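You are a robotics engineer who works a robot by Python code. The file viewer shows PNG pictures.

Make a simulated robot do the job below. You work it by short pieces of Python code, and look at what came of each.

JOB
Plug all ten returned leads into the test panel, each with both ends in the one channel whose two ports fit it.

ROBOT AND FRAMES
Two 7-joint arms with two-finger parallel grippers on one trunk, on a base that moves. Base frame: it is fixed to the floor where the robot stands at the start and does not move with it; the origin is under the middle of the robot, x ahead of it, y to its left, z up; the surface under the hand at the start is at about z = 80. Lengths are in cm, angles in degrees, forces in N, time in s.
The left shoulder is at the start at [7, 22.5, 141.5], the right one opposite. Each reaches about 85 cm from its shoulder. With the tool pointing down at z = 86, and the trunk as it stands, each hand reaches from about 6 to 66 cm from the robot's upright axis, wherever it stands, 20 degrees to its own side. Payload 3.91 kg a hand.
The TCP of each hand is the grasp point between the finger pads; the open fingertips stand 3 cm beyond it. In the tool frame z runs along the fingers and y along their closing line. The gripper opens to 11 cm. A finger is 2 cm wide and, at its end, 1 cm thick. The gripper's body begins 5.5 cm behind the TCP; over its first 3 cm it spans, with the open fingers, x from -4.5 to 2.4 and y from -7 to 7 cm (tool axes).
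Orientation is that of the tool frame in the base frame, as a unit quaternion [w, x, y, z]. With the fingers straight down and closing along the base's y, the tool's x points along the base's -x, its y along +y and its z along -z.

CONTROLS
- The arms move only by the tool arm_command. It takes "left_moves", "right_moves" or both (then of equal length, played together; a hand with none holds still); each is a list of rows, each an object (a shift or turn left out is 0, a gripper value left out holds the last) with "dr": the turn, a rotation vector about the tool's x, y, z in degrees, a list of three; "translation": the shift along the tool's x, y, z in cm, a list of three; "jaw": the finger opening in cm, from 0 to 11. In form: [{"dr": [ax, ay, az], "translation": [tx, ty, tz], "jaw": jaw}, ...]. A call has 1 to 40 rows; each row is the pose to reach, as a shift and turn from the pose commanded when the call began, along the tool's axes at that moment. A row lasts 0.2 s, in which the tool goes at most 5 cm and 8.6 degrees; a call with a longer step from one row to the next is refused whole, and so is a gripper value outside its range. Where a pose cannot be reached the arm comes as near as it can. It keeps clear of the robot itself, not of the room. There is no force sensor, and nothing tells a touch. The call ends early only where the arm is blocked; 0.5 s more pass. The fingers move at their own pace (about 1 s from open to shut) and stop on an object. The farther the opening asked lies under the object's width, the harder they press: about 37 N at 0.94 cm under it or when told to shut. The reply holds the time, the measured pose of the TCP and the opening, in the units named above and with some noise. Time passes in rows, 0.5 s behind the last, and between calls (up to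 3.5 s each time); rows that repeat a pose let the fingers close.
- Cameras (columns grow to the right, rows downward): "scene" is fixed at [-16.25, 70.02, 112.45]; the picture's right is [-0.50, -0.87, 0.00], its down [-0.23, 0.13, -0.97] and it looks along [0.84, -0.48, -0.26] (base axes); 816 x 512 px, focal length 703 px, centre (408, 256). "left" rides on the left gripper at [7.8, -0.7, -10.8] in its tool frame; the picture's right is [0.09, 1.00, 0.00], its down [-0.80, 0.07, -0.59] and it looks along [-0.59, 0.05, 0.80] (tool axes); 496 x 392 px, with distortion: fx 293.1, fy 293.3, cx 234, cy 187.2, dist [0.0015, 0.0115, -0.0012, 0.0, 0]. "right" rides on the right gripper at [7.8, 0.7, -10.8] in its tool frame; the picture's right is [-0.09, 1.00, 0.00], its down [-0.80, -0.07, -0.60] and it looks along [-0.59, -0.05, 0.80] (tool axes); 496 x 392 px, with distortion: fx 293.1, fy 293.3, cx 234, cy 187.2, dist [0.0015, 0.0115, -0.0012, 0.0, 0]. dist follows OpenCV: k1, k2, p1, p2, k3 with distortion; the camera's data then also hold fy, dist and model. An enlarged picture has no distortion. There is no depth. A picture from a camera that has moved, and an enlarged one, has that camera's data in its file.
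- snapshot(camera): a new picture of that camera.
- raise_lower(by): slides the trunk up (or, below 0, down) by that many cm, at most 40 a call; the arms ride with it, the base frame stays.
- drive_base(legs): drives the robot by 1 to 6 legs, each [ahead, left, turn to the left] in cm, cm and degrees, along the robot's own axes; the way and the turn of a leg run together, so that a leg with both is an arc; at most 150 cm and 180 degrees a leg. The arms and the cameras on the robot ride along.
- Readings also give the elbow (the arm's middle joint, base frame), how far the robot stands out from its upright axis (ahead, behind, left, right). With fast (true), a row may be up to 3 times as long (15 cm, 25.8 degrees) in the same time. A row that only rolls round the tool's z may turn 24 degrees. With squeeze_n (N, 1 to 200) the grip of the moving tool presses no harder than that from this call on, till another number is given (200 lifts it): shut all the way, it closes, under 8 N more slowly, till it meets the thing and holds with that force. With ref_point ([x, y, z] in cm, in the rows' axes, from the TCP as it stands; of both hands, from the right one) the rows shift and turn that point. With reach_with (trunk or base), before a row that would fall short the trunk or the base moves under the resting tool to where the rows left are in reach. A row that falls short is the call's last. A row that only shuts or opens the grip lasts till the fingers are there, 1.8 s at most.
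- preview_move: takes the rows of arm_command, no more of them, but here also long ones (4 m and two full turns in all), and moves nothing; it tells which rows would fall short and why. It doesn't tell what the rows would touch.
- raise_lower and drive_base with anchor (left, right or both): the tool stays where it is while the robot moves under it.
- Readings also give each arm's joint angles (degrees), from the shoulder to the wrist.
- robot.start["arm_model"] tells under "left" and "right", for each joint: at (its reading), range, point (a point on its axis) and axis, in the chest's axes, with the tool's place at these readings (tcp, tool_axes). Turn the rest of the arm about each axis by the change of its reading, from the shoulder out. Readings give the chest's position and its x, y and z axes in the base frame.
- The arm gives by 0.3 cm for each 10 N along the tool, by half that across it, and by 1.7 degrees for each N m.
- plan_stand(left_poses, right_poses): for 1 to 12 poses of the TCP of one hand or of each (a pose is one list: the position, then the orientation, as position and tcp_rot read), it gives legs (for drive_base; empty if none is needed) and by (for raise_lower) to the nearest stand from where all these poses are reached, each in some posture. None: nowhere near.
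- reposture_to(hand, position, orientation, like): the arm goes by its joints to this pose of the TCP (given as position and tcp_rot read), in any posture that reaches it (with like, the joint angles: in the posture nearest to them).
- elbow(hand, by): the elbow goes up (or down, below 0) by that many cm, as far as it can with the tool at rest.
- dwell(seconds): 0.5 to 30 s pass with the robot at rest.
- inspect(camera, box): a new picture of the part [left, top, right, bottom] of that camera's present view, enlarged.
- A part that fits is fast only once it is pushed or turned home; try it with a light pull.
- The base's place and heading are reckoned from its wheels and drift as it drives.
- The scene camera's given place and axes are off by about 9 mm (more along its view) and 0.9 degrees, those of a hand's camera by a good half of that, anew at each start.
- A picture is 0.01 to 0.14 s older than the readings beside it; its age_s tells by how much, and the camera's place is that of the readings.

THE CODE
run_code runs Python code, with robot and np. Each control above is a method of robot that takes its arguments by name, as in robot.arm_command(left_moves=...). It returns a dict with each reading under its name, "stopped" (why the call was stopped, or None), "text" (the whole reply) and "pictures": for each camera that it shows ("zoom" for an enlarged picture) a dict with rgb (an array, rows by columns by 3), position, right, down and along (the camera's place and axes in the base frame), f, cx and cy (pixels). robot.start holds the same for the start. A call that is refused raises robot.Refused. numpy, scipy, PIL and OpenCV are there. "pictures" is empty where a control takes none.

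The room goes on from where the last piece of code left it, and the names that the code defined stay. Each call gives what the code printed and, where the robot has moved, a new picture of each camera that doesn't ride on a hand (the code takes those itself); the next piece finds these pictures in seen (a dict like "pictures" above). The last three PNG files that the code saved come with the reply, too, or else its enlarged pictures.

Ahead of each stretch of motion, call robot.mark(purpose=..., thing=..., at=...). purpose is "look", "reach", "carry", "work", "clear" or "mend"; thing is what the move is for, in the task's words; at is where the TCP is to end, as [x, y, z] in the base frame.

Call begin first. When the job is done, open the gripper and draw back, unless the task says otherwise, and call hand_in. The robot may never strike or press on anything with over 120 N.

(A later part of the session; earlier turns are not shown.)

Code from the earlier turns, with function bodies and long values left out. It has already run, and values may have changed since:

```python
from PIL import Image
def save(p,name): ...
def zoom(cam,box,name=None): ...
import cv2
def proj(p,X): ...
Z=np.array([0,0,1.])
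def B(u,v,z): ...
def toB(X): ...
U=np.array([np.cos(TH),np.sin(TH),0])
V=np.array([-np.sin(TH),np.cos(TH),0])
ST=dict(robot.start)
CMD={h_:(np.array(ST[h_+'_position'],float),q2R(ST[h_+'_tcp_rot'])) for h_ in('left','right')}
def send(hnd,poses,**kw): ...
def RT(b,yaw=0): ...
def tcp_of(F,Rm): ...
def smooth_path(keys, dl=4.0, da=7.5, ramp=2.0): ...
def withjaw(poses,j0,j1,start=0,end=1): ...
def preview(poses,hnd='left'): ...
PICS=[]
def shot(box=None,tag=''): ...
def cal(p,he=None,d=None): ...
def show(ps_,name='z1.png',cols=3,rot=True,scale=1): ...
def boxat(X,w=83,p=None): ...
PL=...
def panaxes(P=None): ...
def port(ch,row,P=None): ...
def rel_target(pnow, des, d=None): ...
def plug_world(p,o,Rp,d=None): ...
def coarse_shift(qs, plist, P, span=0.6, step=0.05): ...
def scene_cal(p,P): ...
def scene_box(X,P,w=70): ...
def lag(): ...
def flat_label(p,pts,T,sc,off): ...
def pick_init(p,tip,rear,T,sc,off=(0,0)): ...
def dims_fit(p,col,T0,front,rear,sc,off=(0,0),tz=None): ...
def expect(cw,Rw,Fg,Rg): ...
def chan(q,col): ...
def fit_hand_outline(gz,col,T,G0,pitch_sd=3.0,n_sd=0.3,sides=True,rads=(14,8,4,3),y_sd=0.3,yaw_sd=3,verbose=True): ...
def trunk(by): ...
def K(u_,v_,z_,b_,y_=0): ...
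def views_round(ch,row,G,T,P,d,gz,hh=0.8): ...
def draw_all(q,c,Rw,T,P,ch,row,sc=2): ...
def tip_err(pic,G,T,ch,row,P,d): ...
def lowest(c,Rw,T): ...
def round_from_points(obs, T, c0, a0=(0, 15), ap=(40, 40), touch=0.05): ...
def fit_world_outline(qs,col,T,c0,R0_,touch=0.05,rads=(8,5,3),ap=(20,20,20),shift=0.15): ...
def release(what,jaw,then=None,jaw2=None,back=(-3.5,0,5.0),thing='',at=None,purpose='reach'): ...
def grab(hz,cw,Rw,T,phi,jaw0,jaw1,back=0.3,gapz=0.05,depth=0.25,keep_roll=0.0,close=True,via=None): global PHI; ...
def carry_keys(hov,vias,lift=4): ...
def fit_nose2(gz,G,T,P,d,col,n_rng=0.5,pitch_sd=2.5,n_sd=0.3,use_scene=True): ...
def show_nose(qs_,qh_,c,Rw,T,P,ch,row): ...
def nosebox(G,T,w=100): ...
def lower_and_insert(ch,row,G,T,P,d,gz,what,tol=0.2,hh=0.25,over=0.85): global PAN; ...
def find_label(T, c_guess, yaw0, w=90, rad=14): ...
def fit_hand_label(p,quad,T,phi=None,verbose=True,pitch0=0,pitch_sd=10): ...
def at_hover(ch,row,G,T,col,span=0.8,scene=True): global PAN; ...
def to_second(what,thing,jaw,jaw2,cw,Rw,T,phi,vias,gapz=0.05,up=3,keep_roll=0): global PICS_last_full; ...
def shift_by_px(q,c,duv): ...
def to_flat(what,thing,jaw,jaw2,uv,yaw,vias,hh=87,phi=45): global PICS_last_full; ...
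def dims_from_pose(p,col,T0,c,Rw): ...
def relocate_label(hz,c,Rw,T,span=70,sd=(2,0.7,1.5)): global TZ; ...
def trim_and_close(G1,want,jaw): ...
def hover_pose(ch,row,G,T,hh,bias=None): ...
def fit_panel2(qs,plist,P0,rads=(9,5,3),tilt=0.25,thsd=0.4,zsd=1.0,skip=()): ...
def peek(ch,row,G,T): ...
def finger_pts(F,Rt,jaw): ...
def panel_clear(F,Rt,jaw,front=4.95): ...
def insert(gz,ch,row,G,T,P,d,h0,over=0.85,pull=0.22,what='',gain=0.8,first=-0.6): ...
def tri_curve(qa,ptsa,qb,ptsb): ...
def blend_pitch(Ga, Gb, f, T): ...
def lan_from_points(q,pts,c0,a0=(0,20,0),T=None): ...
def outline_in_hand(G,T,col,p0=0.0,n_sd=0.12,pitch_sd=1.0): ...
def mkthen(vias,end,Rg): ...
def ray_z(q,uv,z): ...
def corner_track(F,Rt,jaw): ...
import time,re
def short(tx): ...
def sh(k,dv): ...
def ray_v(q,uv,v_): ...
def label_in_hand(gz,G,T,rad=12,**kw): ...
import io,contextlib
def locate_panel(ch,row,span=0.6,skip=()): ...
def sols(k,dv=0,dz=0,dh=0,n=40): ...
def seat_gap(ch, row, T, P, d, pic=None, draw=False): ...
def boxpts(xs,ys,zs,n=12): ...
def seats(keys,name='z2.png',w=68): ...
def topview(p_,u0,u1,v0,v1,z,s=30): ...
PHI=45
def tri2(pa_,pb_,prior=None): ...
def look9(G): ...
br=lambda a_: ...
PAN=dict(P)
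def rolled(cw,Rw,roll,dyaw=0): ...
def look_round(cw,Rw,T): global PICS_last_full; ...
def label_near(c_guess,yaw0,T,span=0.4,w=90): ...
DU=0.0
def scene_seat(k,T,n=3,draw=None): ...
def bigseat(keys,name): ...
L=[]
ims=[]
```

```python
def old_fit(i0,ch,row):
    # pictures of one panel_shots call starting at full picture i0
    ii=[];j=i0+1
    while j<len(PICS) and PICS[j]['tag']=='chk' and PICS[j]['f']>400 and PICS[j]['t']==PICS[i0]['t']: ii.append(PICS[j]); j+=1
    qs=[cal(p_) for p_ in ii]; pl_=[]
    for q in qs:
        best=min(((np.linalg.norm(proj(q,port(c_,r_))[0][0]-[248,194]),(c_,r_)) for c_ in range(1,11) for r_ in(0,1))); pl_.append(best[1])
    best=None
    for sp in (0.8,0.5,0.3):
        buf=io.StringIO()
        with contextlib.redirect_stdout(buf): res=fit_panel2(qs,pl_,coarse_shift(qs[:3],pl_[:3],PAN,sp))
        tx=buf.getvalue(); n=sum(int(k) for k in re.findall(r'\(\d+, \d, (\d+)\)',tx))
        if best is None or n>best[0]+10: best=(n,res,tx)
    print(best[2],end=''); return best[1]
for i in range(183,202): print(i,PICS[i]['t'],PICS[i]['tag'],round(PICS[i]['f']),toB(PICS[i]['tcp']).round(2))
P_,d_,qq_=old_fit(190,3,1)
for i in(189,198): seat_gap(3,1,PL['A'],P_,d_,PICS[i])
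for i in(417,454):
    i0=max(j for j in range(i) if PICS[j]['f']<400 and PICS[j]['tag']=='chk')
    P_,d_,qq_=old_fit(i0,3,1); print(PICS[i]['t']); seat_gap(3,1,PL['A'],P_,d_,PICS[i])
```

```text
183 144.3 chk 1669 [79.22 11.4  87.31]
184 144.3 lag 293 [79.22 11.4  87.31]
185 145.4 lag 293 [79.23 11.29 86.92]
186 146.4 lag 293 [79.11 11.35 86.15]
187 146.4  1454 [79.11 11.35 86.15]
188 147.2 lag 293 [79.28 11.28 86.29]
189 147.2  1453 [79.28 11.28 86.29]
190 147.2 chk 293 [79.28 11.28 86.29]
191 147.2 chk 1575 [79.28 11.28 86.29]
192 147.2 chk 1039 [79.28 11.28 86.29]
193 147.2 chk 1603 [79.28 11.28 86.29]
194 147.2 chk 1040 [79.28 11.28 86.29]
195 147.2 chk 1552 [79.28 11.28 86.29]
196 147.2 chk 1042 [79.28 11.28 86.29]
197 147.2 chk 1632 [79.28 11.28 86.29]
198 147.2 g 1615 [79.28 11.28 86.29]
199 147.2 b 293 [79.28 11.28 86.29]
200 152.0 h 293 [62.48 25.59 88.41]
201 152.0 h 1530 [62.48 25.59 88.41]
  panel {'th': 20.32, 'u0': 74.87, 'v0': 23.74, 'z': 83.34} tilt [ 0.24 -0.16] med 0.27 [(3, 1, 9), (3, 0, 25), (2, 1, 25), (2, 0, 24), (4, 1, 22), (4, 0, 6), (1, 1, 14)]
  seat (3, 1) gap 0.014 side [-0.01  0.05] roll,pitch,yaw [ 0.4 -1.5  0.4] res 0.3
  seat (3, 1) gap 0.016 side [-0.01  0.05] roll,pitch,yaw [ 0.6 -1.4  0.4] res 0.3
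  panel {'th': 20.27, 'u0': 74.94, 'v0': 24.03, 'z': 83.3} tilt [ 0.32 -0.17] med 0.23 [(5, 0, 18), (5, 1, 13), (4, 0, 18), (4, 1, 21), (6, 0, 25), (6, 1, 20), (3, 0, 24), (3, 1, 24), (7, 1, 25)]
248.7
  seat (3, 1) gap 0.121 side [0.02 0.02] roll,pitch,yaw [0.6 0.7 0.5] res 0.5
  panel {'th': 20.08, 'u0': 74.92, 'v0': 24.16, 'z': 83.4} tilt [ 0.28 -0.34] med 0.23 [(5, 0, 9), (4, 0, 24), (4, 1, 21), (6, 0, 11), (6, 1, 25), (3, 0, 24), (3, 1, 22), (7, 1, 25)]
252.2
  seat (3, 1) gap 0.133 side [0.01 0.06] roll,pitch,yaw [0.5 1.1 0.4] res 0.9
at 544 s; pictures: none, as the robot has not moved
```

```python
def hist(ch,row,t0):
    out=[]
    for i,p in enumerate(PICS):
        if p['t']<t0 or p['f']<400: continue
        try: q=cal(p); uv,dd=proj(q,port(ch,row)+0.6*Z); uv=uv[0]
        except Exception as e: continue
        if dd[0]>4 and 120<uv[0]<376 and 60<uv[1]<330 and p['f']/dd[0]>30: out.append(i)
    return out
H=hist(7,0,340); print([(i,PICS[i]['t'],PICS[i]['tag']) for i in H])
seen_t=set(); sel=[]
for i in H:
    if PICS[i]['t'] not in seen_t: seen_t.add(PICS[i]['t']); sel.append(i)
ims=[]
for i in sel[:24]:
    p=PICS[i]; im=np.ascontiguousarray(p['rgb'][::-1,::-1]).copy()
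    cv2.putText(im,'%d t%.1f'%(i,p['t']),(4,24),cv2.FONT_HERSHEY_SIMPLEX,0.8,(255,255,0),2); ims.append(im)
show(ims[:12],'z1.png',cols=4,rot=False,scale=0.9)
if len(ims)>12: show(ims[12:],'z2.png',cols=4,rot=False,scale=0.9)
```

```text
[(704, 341.0, ''), (706, 341.0, 'chk'), (707, 341.0, 'chk'), (716, 341.9, ''), (718, 341.9, 'chk'), (719, 341.9, 'chk'), (737, 369.8, 'chk'), (743, 369.8, 'h'), (745, 369.8, 's'), (751, 370.5, 'chk'), (761, 371.3, 'chk'), (771, 371.9, 'chk'), (781, 372.7, 'chk'), (794, 384.3, 'chk'), (806, 385.0, 'chk'), (820, 386.8, 'chk'), (832, 387.4, 'chk'), (842, 387.4, 'chk'), (849, 387.4, 's'), (851, 387.4, 's'), (855, 390.6, 'g'), (856, 391.4, 'g'), (858, 391.4, 'chk'), (869, 392.5, 'g'), (871, 392.5, 'chk'), (872, 392.5, 'chk'), (882, 393.4, 'g'), (884, 393.4, 'chk'), (893, 393.4, 's'), (896, 393.4, ''), (1011, 503.5, 'chk'), (1021, 504.3, 'chk'), (1034, 506.2, 'chk'), (1045, 506.9, 'chk'), (1163, 544.5, 's'), (1167, 544.5, 'chk'), (1175, 544.5, 's')]
at 544 s; pictures: z1.png, z2.png
```

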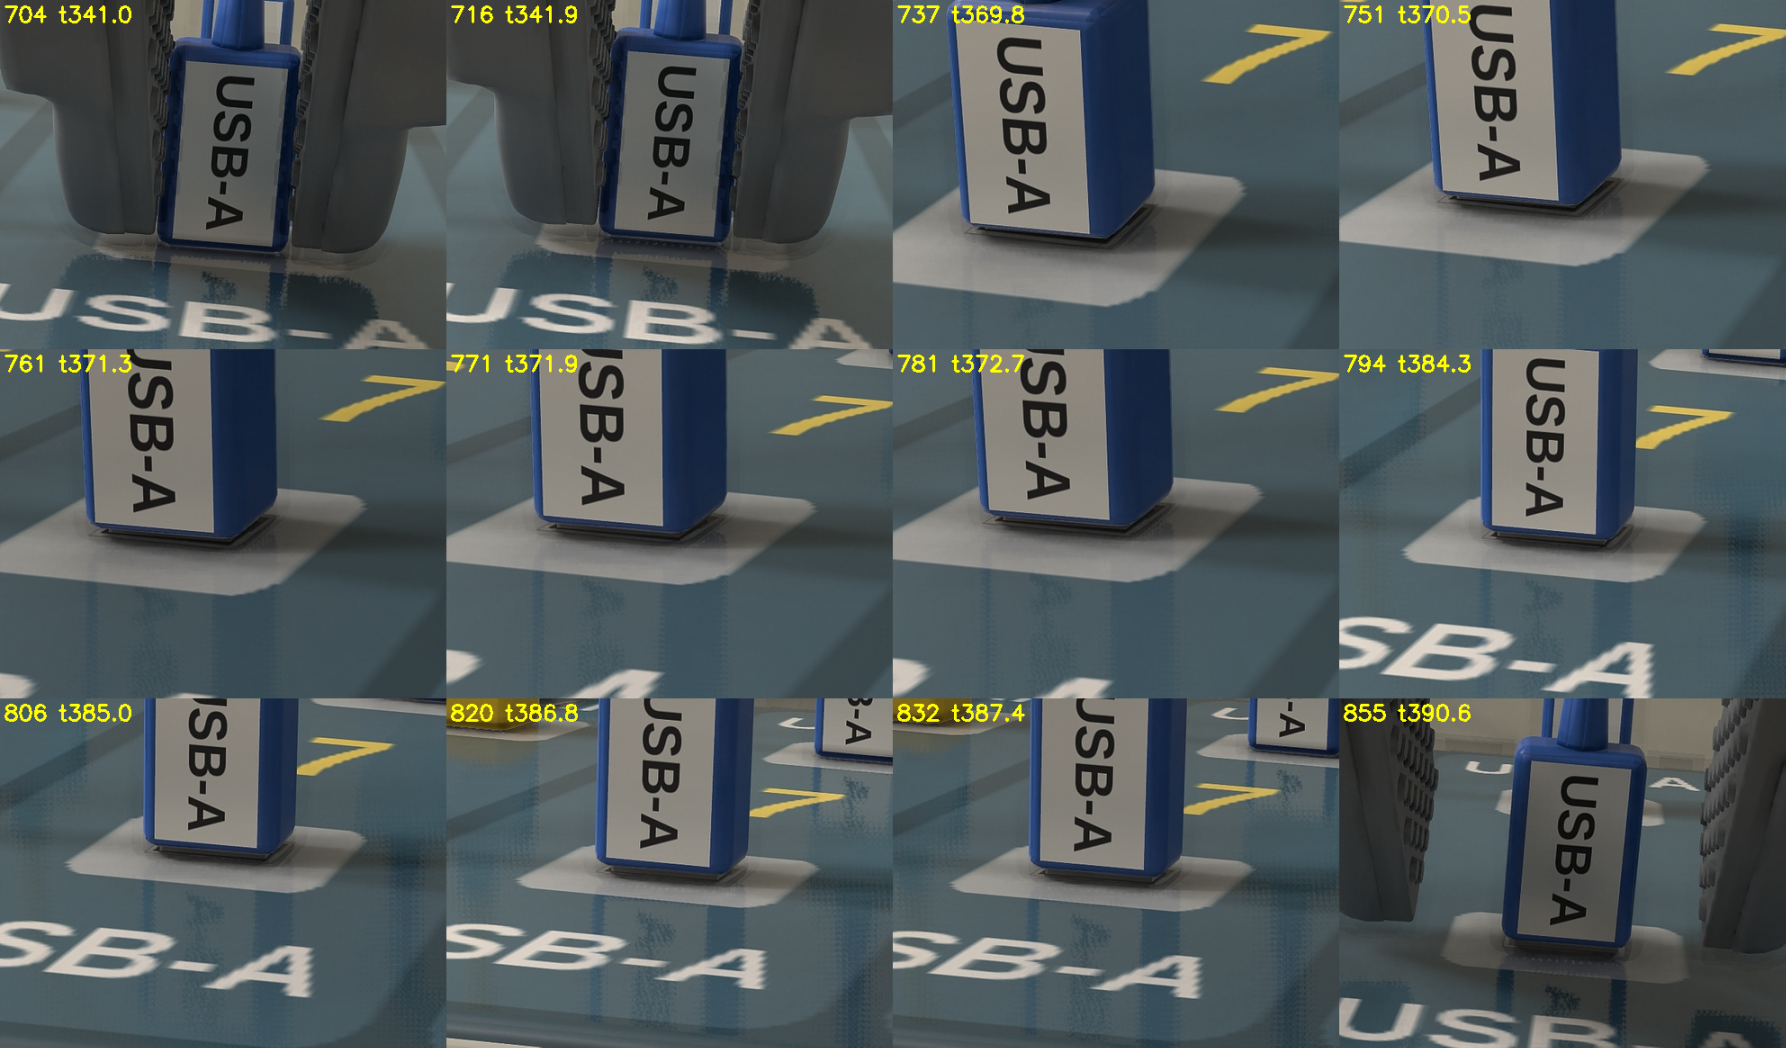

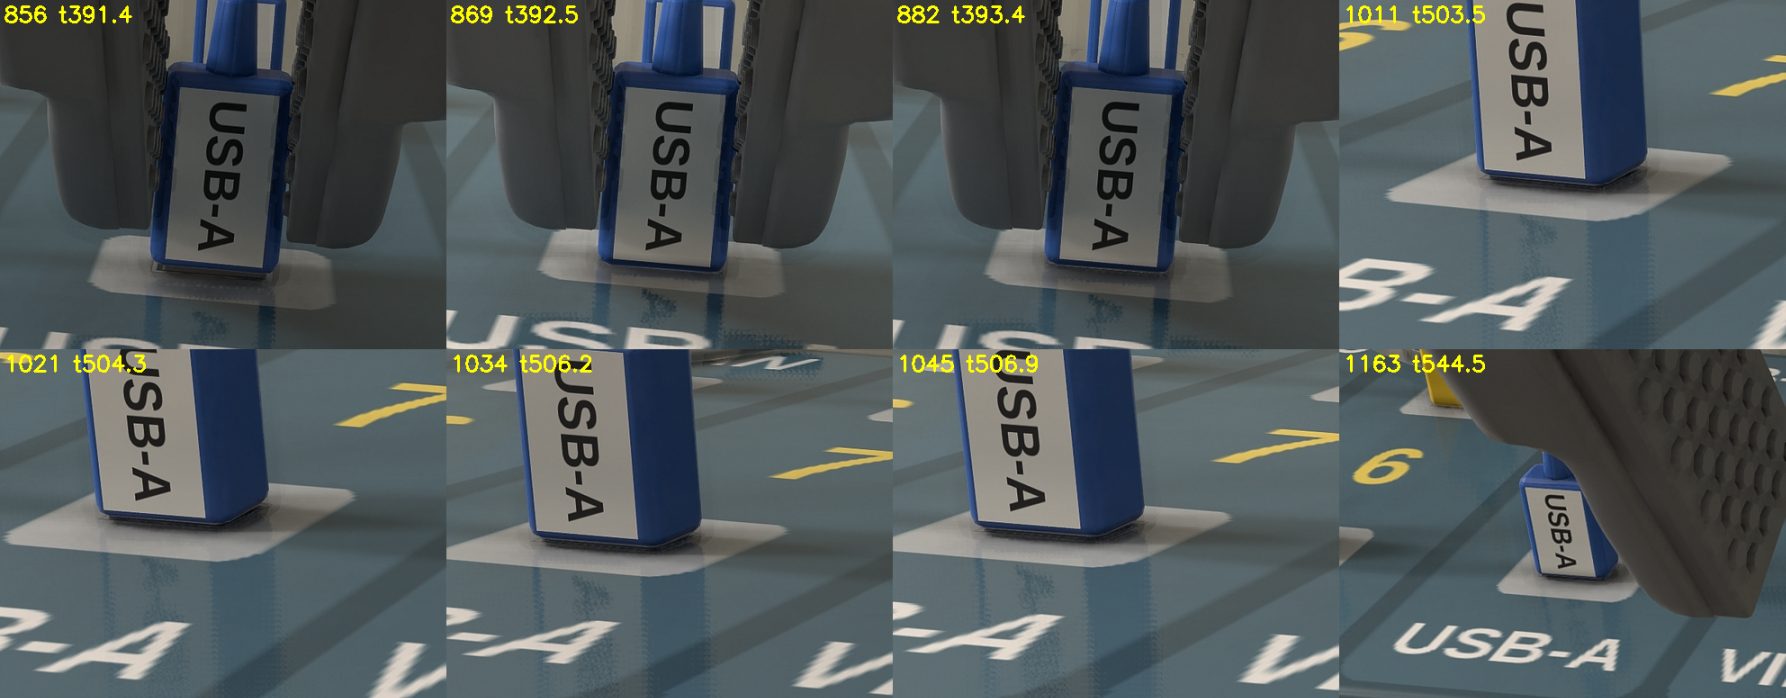

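```python
s1=zoom('scene',[190,165,400,297],'z1.png')
F_=[i for i,p in enumerate(PICS) if p['f']<400 and 160<p['t']<345]
sel=[];seen_t=set()
for i in F_:
    p=PICS[i]; uv,dd=proj(cal(p),port(3,1)+6*Z); uv=uv[0]
    if dd[0]>4 and 0<uv[0]<496 and 0<uv[1]<260 and p['t'] not in seen_t: seen_t.add(p['t']); sel.append(i)
print([(i,PICS[i]['t'],PICS[i]['tag']) for i in sel])
ims=[]
for i in sel[-12:]:
    p=PICS[i]; im=np.ascontiguousarray(p['rgb'][::-1,::-1]).copy()
    cv2.putText(im,'%d t%.1f'%(i,p['t']),(4,24),cv2.FONT_HERSHEY_SIMPLEX,0.8,(255,255,0),2); ims.append(im)
show(ims,'z2.png',cols=4,rot=False,scale=0.9)
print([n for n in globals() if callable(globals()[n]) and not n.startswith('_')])
```

```text
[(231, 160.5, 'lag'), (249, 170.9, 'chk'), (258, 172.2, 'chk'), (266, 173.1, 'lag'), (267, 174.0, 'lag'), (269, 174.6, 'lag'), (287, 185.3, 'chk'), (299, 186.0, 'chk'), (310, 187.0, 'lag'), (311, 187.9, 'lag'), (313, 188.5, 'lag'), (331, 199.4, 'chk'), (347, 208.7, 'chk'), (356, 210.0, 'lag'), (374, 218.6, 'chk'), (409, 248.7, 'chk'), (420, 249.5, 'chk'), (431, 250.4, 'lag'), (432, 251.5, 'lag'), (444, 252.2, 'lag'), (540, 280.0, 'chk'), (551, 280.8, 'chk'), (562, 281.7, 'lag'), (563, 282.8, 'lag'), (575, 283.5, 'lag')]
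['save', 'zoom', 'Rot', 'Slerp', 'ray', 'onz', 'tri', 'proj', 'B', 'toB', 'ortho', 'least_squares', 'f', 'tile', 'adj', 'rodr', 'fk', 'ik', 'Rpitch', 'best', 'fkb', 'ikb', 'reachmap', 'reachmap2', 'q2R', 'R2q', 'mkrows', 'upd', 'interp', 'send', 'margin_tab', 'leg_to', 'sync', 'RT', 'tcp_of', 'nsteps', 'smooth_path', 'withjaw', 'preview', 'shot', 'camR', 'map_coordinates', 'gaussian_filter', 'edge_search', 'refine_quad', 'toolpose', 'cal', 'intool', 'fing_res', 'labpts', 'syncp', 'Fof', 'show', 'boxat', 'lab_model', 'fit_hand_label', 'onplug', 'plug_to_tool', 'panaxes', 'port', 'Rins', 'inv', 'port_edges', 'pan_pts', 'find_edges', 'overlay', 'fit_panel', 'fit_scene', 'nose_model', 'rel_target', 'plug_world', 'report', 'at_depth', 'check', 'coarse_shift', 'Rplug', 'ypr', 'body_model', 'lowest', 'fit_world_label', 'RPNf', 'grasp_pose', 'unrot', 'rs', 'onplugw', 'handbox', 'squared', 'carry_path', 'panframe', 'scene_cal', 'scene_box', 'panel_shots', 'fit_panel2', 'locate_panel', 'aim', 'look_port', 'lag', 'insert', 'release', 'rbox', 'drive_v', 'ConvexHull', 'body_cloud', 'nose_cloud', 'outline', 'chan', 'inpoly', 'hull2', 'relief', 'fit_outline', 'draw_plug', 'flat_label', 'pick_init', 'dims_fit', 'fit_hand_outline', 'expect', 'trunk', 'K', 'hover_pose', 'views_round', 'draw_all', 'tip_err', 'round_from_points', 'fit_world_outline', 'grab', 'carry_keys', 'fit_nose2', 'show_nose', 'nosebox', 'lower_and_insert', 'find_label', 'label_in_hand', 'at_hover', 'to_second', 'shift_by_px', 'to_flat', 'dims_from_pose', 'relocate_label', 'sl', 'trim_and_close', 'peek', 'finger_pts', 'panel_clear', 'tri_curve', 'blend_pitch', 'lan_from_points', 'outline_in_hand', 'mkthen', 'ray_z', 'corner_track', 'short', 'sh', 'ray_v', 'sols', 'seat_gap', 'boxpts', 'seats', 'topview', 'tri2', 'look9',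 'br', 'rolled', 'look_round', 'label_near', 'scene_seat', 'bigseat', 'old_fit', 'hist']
at 544 s; pictures: z1.png, z2.png
```

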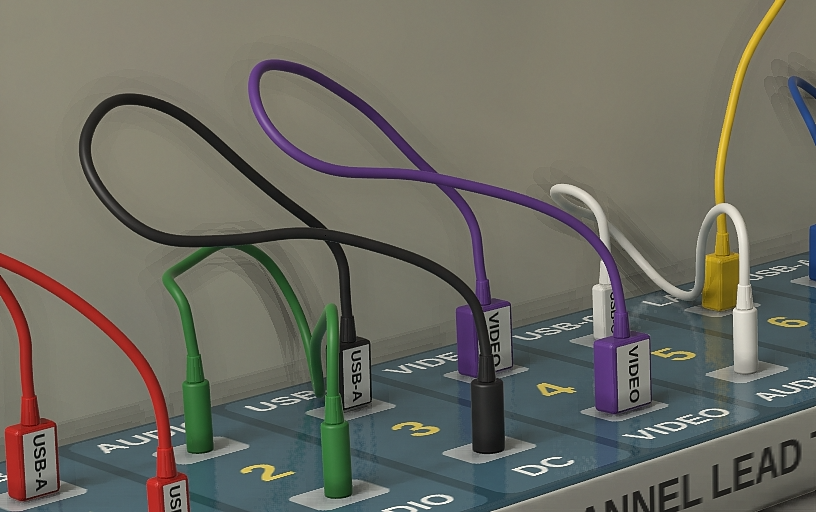

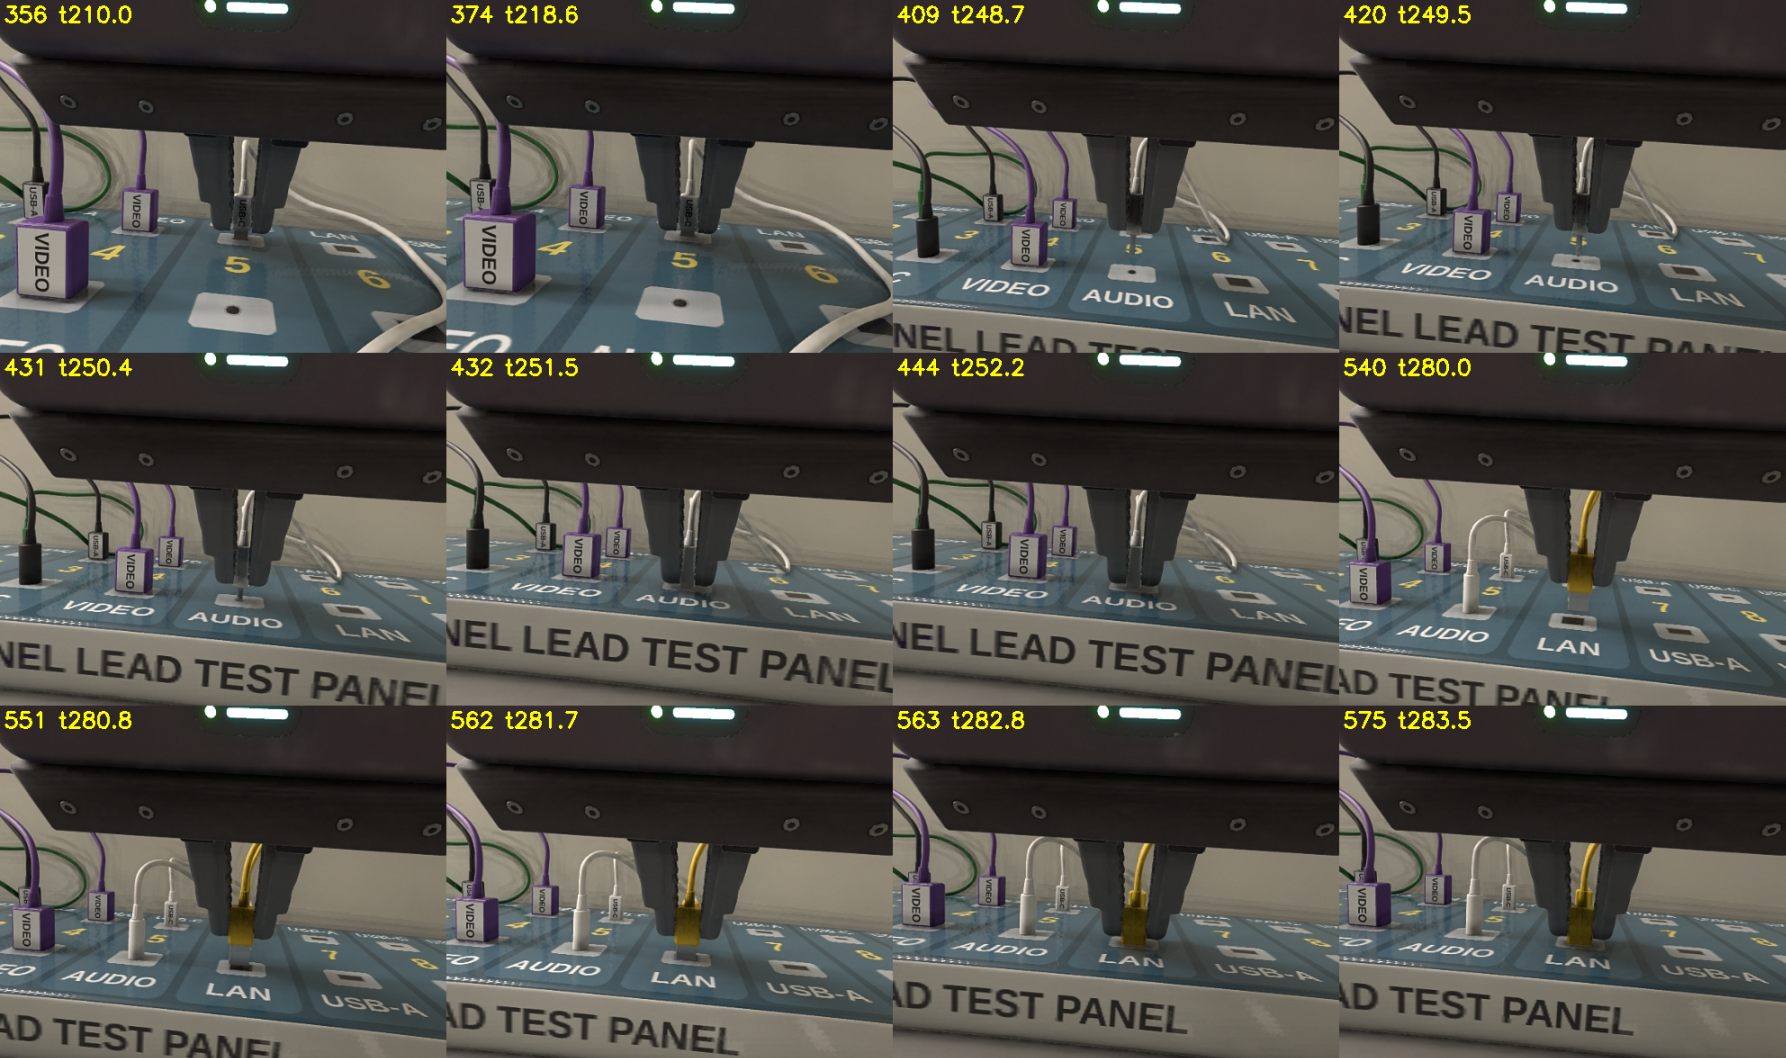

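```python
print(toB(CMD['left'][0]),CMD['left'][1],ST['left_joint angles'],DU,PHI)
r_=robot.snapshot(camera='right')['pictures']['right']; save(r_,'z1.png')
```

```text
[ 60.59 -30.    96.65] [[-0.83 -0.34  0.44]
 [-0.3   0.94  0.16]
 [-0.47 -0.   -0.88]] [-39.0, 103.4, -39.0, 135.0, -8.3, -61.2, 171.6] 0.0 45
at 544 s; pictures: z1.png
```

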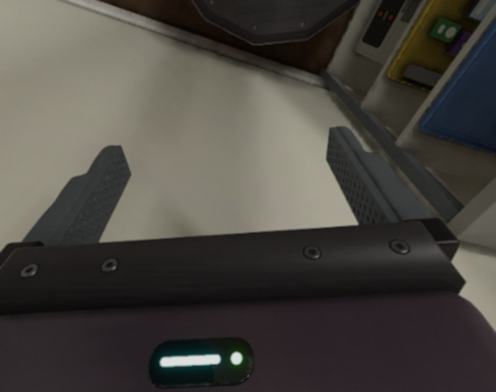

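```python
s1=zoom('scene',[530,125,630,188],'z1.png')
h=shot([60,110,143,175],'f'); h2=shot([310,135,393,200],'f'); show([h,h2],'z2.png',scale=1.5)
def pressK(ch,row,tilt=45,back=0,up=0,yaw=0,P=None):
    P=PAN if P is None else P; Rm=RT(tilt,yaw); c=port(ch,row,P)+Z*(2.4+up)
    F=c-0.9*Rm[:,0]-back*Rm[:,2]; return (tcp_of(F,Rm),Rm)
k7h=pressK(7,0,back=3,up=0.5); k7=pressK(7,0)
k3h=pressK(3,1,back=16,up=0.5); k3=pressK(3,1)
path=smooth_path([CMD['left'],k7h,k7]); print(len(path),preview(path)[:400])
path=smooth_path([CMD['left'],k7h,k7,pressK(7,0,back=9,up=1),k3h,k3],dl=4.9); print(len(path),preview(path)[:700])
print(toB(k7[0]),toB(k3[0]),toB(k3h[0]))
```

```text
8 every row is in reach
18 every row is in reach
[ 73.56 -13.98  88.53] [80.67 11.88 88.53] [ 69.35  11.88 100.34]
at 544 s; pictures: scene, z1.png, z2.png
```

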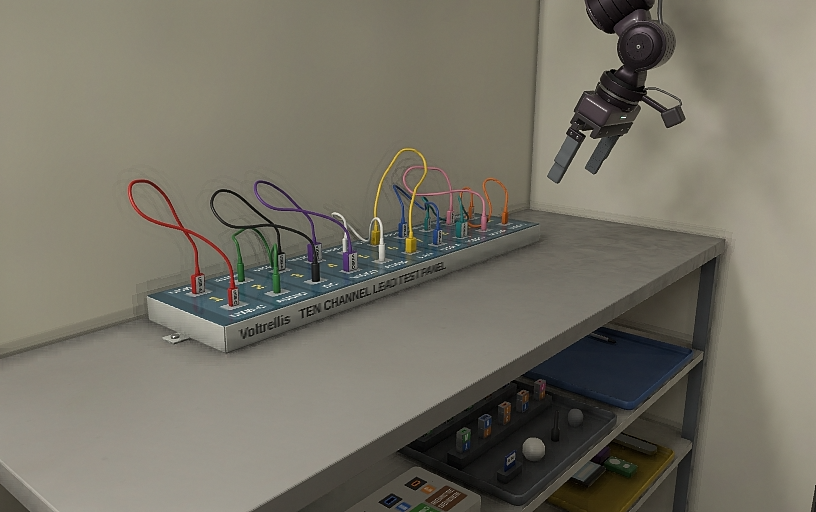

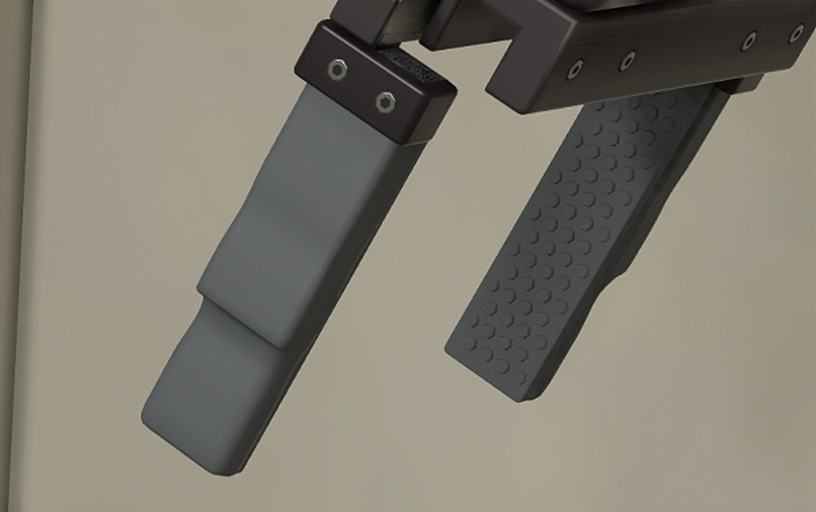

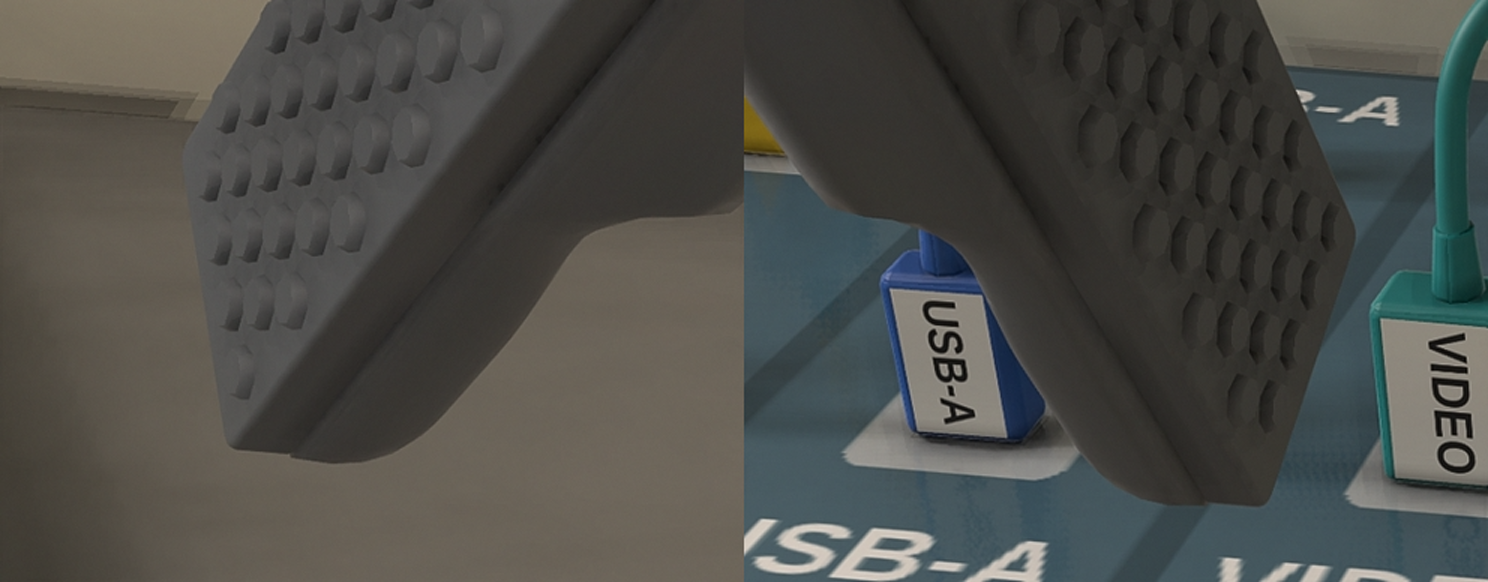

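```python
def pressK(ch,row,tilt=45,back=0,up=0,yaw=0,P=None,du=0):
    P=PAN if P is None else P; Rm=RT(tilt,yaw); c=port(ch,row,P)+Z*(2.4+up)+du*U
    F=c-1.0*Rm[:,0]-back*Rm[:,2]; return (tcp_of(F,Rm),Rm)
pf,P,d,qq,pl_=locate_panel(8,0)
k_mid=rel_target(pf,pressK(7,0,back=7.5,up=0.3,P=P),d); k_mid=(k_mid[0]-2.0*V,k_mid[1])
k7h=rel_target(pf,pressK(7,0,back=3.2,up=0.3,P=P),d)
path=withjaw(smooth_path([CMD['left'],k_mid,k7h]),11,1.6,0,0.6)
tx=preview(path); print(len(path),tx[:200])
if 'every row' in tx:
    robot.mark(purpose='mend',thing='blue lead, near plug (stands 0.5 mm proud)',at=list(k7h[0]))
    send('left',path)
    pf,P,d,qq,pl_=locate_panel(7,0)
    seat_gap(7,0,PL['A'],P,d)
    show([pf,PICS[-1]],'z1.png',scale=1.5) if pf['rgb'].shape==PICS[-1]['rgb'].shape else show([pf['rgb'][:388],PICS[-1]['rgb']],'z1.png',scale=1.5)
```

```text
camTCP err [-0.86 -0.39 -0.24] [-0.33  0.37  0.09]
  panel {'th': 20.37, 'u0': 75.23, 'v0': 24.24, 'z': 83.16} tilt [ 0.21 -0.15] med 0.54 [(8, 0, 24), (8, 1, 25), (7, 0, 19), (9, 0, 25), (9, 1, 14), (6, 0, 23), (6, 1, 14), (10, 0, 25), (10, 1, 23)]
8 every row is in reach
t 547.2 stopped None | err [-0.62 -1.   -0.34] [-0.61  0.2   0.06] gap 1.61 q [-52.0, 87.4, -55.8, 103.1, 51.3, -50.2, 132.5]
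  camTCP err [-0.9  -0.62 -0.25] [-0.61  0.45  0.15]
  panel {'th': 20.4, 'u0': 75.15, 'v0': 24.02, 'z': 83.36} tilt [ 0.2  -0.18] med 0.58 [(7, 0, 25), (7, 1, 22), (6, 0, 24), (6, 1, 24), (8, 0, 20), (8, 1, 24), (5, 0, 24), (5, 1, 24), (9, 0, 13), (9, 1, 18)]
  seat (7, 0) gap 0.035 side [-0.03 -0.  ] roll,pitch,yaw [-1.2 -0.2 -0.5] res 0.2
at 547 s; pictures: scene, z1.png
```

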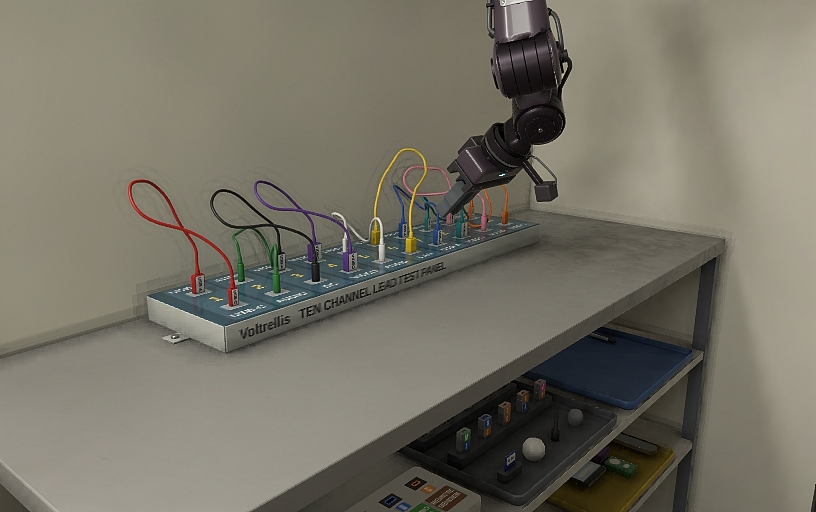

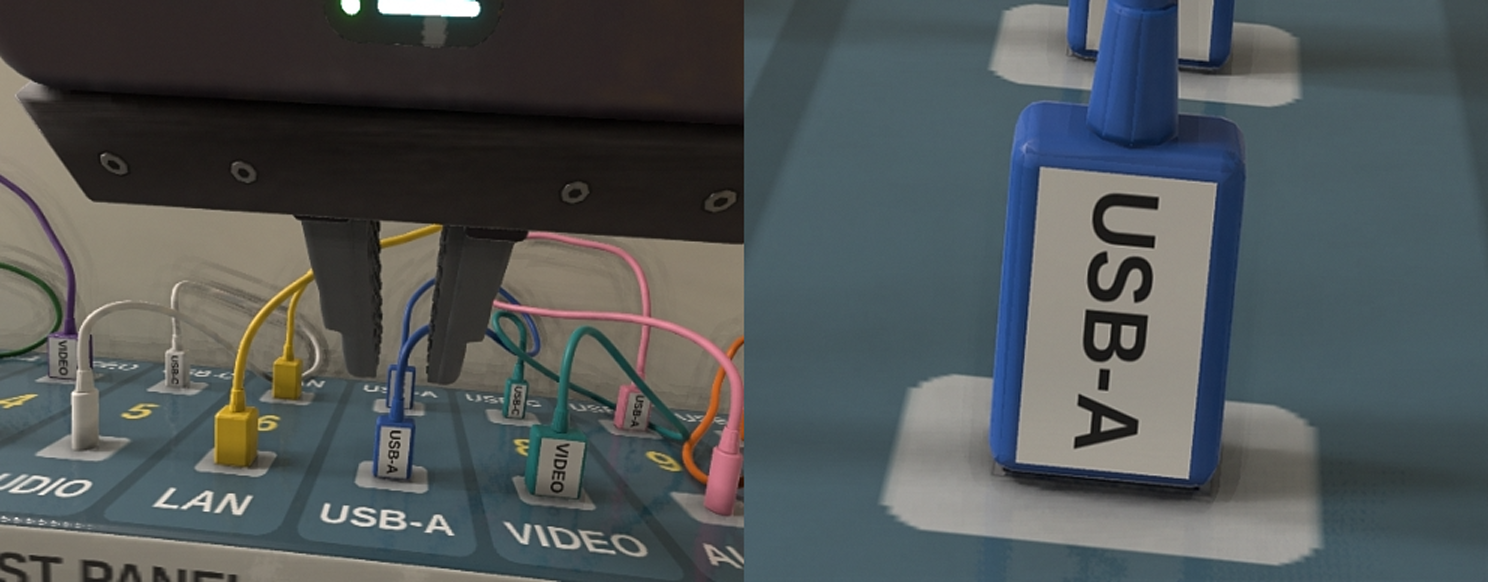

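```python
def corner_err(pf,ch,row,P,d):
    c,Rw=plug_world(pf,np.array([1.0,0,3.0]),np.eye(3),d); e=c-port(ch,row,P)-2.4*Z; Uu,Vv=panaxes(P); return np.array([e@Uu,e@Vv,e[2]])
print(corner_err(pf,7,0,P,d))
k1=rel_target(pf,pressK(7,0,back=1.2,up=0.3,P=P),d); k2=rel_target(pf,pressK(7,0,up=0.3,P=P),d)
path=[(*k1,1.6),((k1[0]+3*k2[0])/4,k2[1],0.92),(*k2,0.92)]
tx=preview(path); print(tx[:100])
if 'every row' in tx:
    robot.mark(purpose='mend',thing='blue lead, near plug',at=list(k2[0]))
    send('left',path)
    pf,P,d,qq,pl_=locate_panel(7,0); print(corner_err(pf,7,0,P,d))
    h_=shot(boxat(port(7,0,P)+1.9*Z,90),'p'); s_=zoom('scene',scene_box(port(7,0,PAN)+1.8*Z,PAN,68))
    show([h_['rgb'][::-1,::-1],s_['rgb'][62:450,160:656]],rot=False,scale=1.5)
```

```text
[-2.19 -0.08  2.41]
every row is in reach
t 548.1 stopped None | err [-0.57 -0.79 -0.06] [-0.51  0.16  0.15] gap 0.82 q [-49.8, 84.7, -53.9, 97.2, 44.5, -47.6, 135.6]
  camTCP err [-0.98 -0.57 -0.27] [-0.44  0.2   0.16]
  panel {'th': 20.37, 'u0': 75.05, 'v0': 24.03, 'z': 83.19} tilt [ 0.11 -0.06] med 0.69 [(7, 0, 25), (7, 1, 16), (6, 0, 24), (6, 1, 24), (8, 0, 21), (8, 1, 22), (5, 0, 19), (5, 1, 25), (9, 1, 22)]
[0.05 0.09 0.45]
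at 548 s; pictures: scene, z1.png
```

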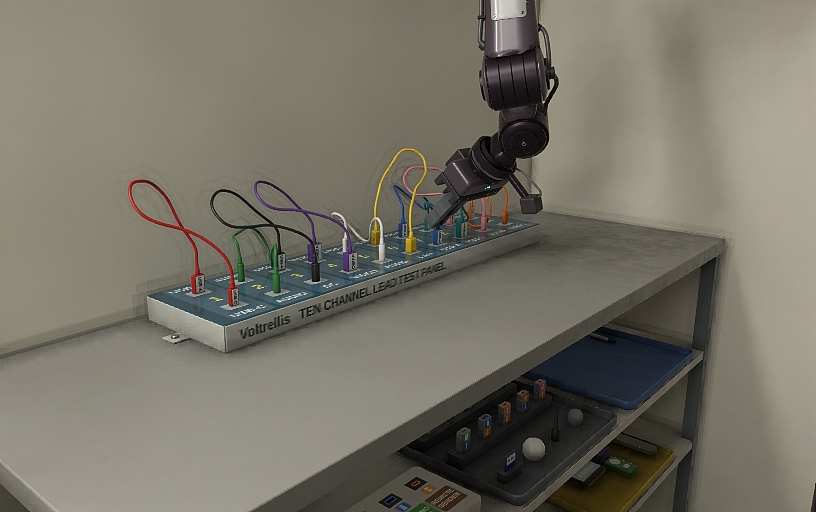

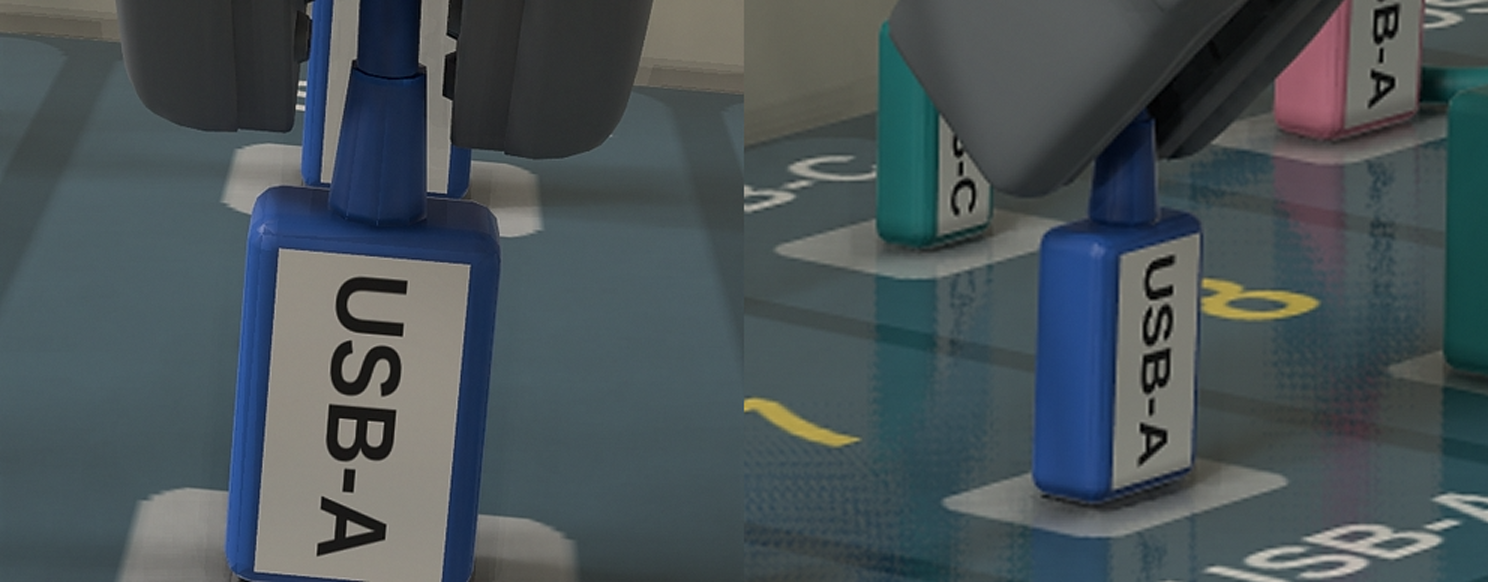

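```python
def finger_overlay(pf,ch,row,P,d,jaw):
    s_=zoom('scene',scene_box(port(ch,row,PAN)+2.2*Z,PAN,68)); q=scene_cal(s_,P); q['cx']+=2.5; q['cy']+=0.9
    im=cv2.resize(np.clip(255*(s_['rgb'][56:456,158:658]/255.)**0.7,0,255).astype(np.uint8),None,fx=2.2,fy=2.2,interpolation=cv2.INTER_CUBIC)
    def px(X): return [tuple(((u_-[158,56]+0.5)*2.2).astype(int)) for u_ in proj(q,np.array(X))[0]]
    def poly(X,col):
        p_=px(X)
        for a_,b_ in zip(p_,p_[1:]): cv2.line(im,a_,b_,col,1)
    W=lambda o:plug_world(pf,np.array(o,float),np.eye(3),d)[0]
    for s in(1,-1):
        for yy in(jaw/2,jaw/2+1): poly([W([1,s*yy,1]),W([1,s*yy,3]),W([-1,s*yy,3]),W([-1,s*yy,1])],(255,0,0) if s>0 else (255,255,0))
    Uu,Vv=panaxes(P); c=port(ch,row,P)
    for z_ in(0,2.4): poly([c+a_*0.4*Uu+b_*0.8*Vv+z_*Z for a_,b_ in((1,1),(-1,1),(-1,-1),(1,-1),(1,1))],(0,255,0))
    Image.fromarray(im).save('z1.png')
finger_overlay(pf,7,0,P,d,0.9)
```

```text
at 548 s; pictures: z1.png
```

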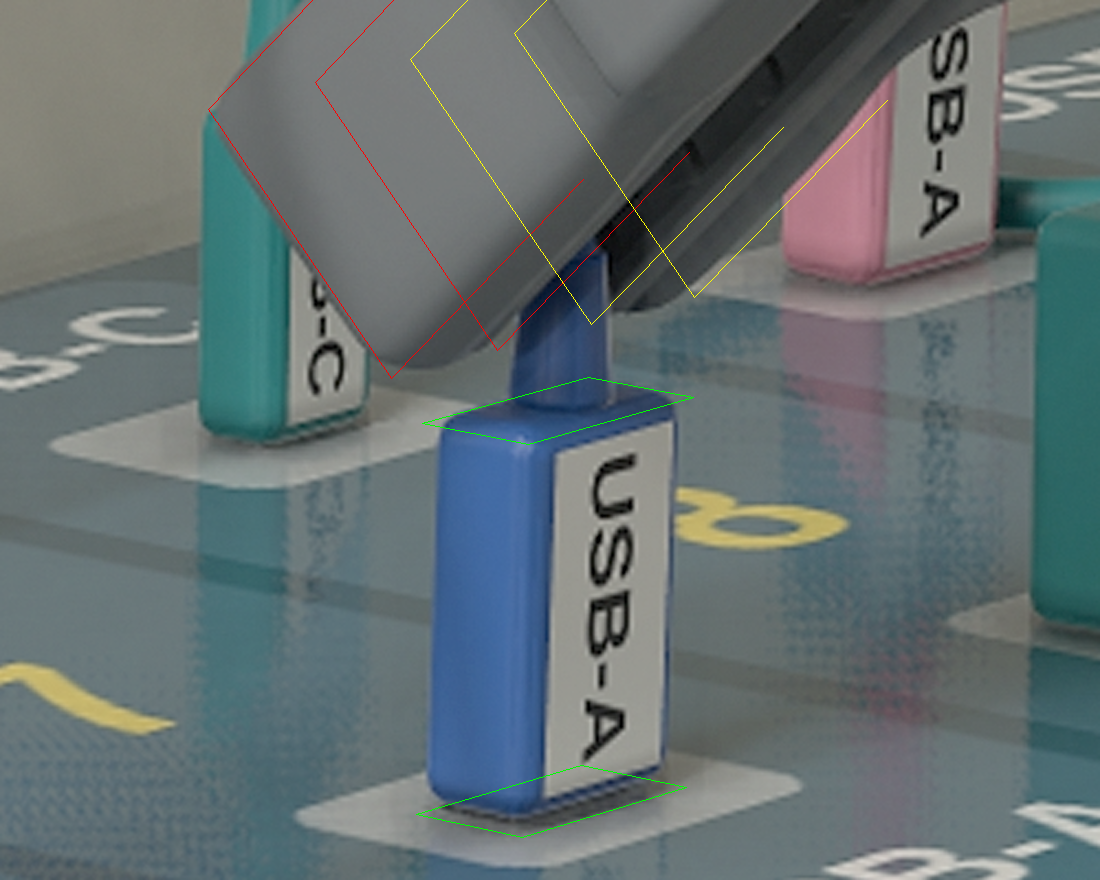

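```python
e=corner_err(pf,7,0,P,d); p0,Ra=CMD['left']; l0=lag()
pc=p0-B(e[0]+0.04,e[1]*0.9,e[2]); pp=pc+B(0.13,0,-0.6)
robot.mark(purpose='work',thing='blue lead, near plug: press home',at=list(pc))
send('left',[(pc+0.1*Z,Ra),((pc+pp)/2,Ra),(pp,Ra),(pp,Ra)]); print('lag change',lag()-l0)
pf,P,d,qq,pl_=locate_panel(7,0); print(corner_err(pf,7,0,P,d)); seat_gap(7,0,PL['A'],P,d)
h_=shot(boxat(port(7,0,P)+1.4*Z,95),'p'); s_=zoom('scene',scene_box(port(7,0,PAN)+1.5*Z,PAN,68))
show([h_['rgb'][::-1,::-1],s_['rgb'][62:450,160:656]],rot=False,scale=1.5)
```

```text
t 549.1 stopped None | err [-0.53 -0.74  0.46] [-0.03 -0.49  0.17] gap 0.8 q [-48.9, 83.0, -53.4, 95.5, 44.0, -47.5, 134.5]
lag change [0.1  0.08 0.62]
  camTCP err [-0.84 -0.45  0.47] [ 0.04 -0.54  0.26]
  panel {'th': 20.49, 'u0': 74.99, 'v0': 23.98, 'z': 83.32} tilt [ 0.13 -0.02] med 0.57 [(7, 0, 25), (7, 1, 13), (6, 0, 24), (6, 1, 24), (8, 0, 17), (8, 1, 22), (5, 0, 16), (5, 1, 25), (9, 1, 22)]
[0.29 0.04 0.01]
  seat (7, 0) gap -0.016 side [-0.03  0.01] roll,pitch,yaw [-1.  -4.8 -0.3] res 0.2
at 549 s; pictures: scene, z1.png
```

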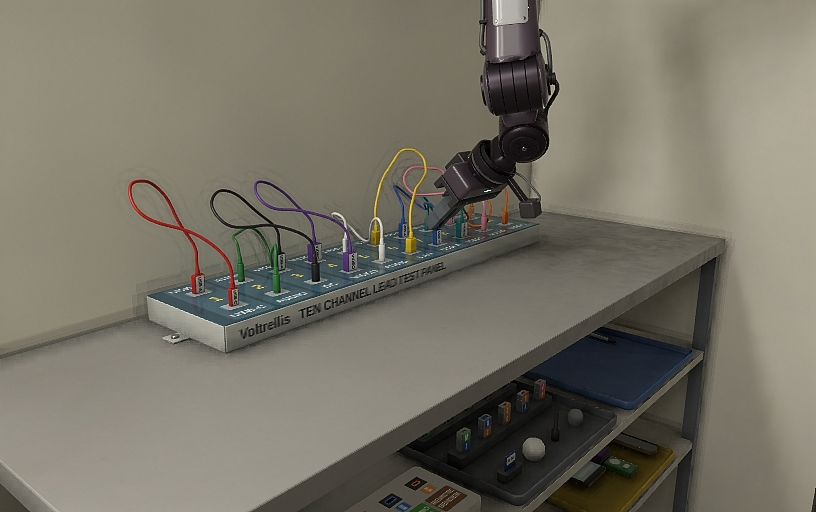

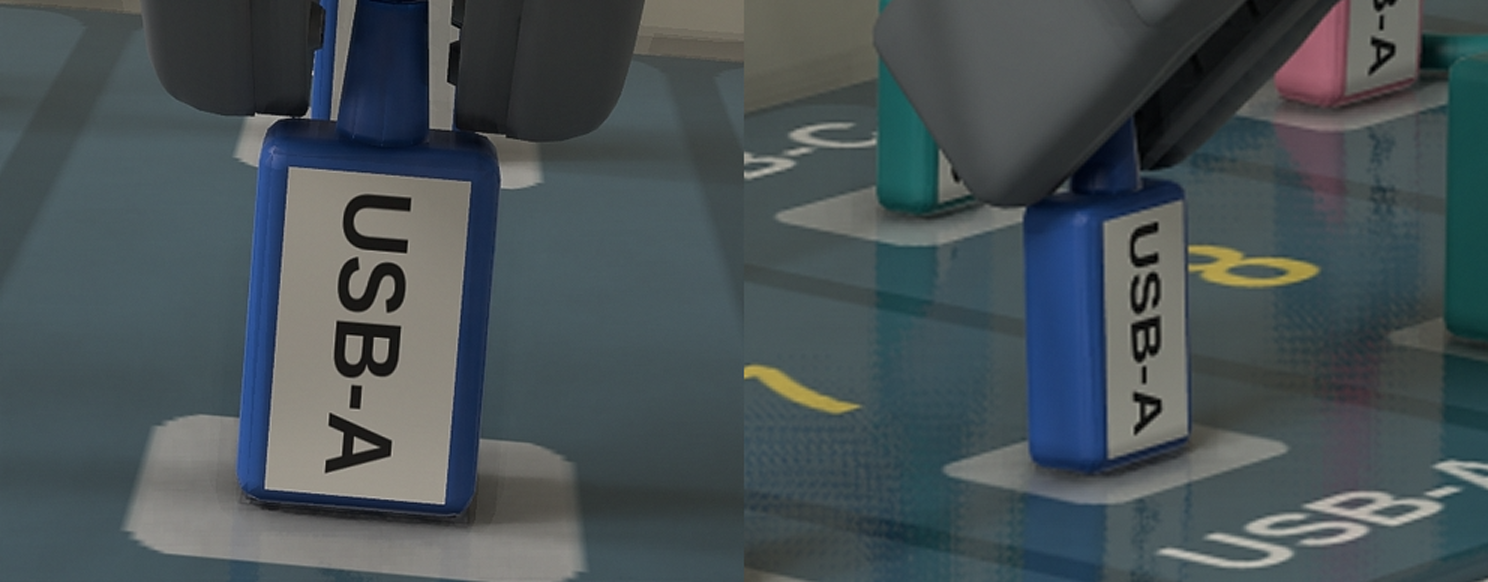

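```python
p0,Ra=CMD['left']
pa=p0+B(-0.33,0,0.05); pb=pc+B(-0.1,0,0.35)
kb=(pb-7*Ra[:,2]+1.0*V,Ra)
path=[(pa,Ra,0.92),(pb,Ra,0.92)]+withjaw(smooth_path([(pb,Ra),(pb-2.5*Ra[:,2],Ra),kb]),0.92,1.6,0,0.3)
tx=preview(path); print(len(path),tx[:100])
if 'every row' in tx:
    robot.mark(purpose='clear',thing='blue lead, near plug',at=list(kb[0]))
    send('left',path)
    pf,P,d,qq,pl_=locate_panel(7,0); seat_gap(7,0,PL['A'],P,d); h_=PICS[-1]
    im=scene_seat((7,0),PL['A'])
    show([pf['rgb'][::-1,::-1][:388],h_['rgb'][::-1,::-1],cv2.resize(im,(496,388))],rot=False,scale=1.1)
```

```text
6 every row is in reach
t 550.8 stopped None | err [-0.52 -1.04 -0.3 ] [-0.26  0.31  0.4 ] gap 1.58 q [-55.1, 88.5, -59.1, 109.0, 63.4, -52.3, 124.6]
  camTCP err [-0.77 -0.77 -0.21] [-0.17  0.23  0.43]
  panel {'th': 20.53, 'u0': 75.2, 'v0': 23.79, 'z': 83.35} tilt [0.12 0.18] med 0.69 [(7, 0, 25), (7, 1, 22), (6, 0, 24), (6, 1, 24), (8, 0, 24), (8, 1, 25), (5, 0, 24), (5, 1, 24), (9, 0, 24), (9, 1, 19)]
  seat (7, 0) gap -0.02 side [-0.03  0.01] roll,pitch,yaw [-1.  -2.  -0.1] res 0.2
(7, 0) shift [2.1 1.1] 19 med 0.12 gap -0.011 side [-0.02 -0.01] rpy [-1.  -1.  -0.4] res 0.8
at 551 s; pictures: scene, z1.png
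```

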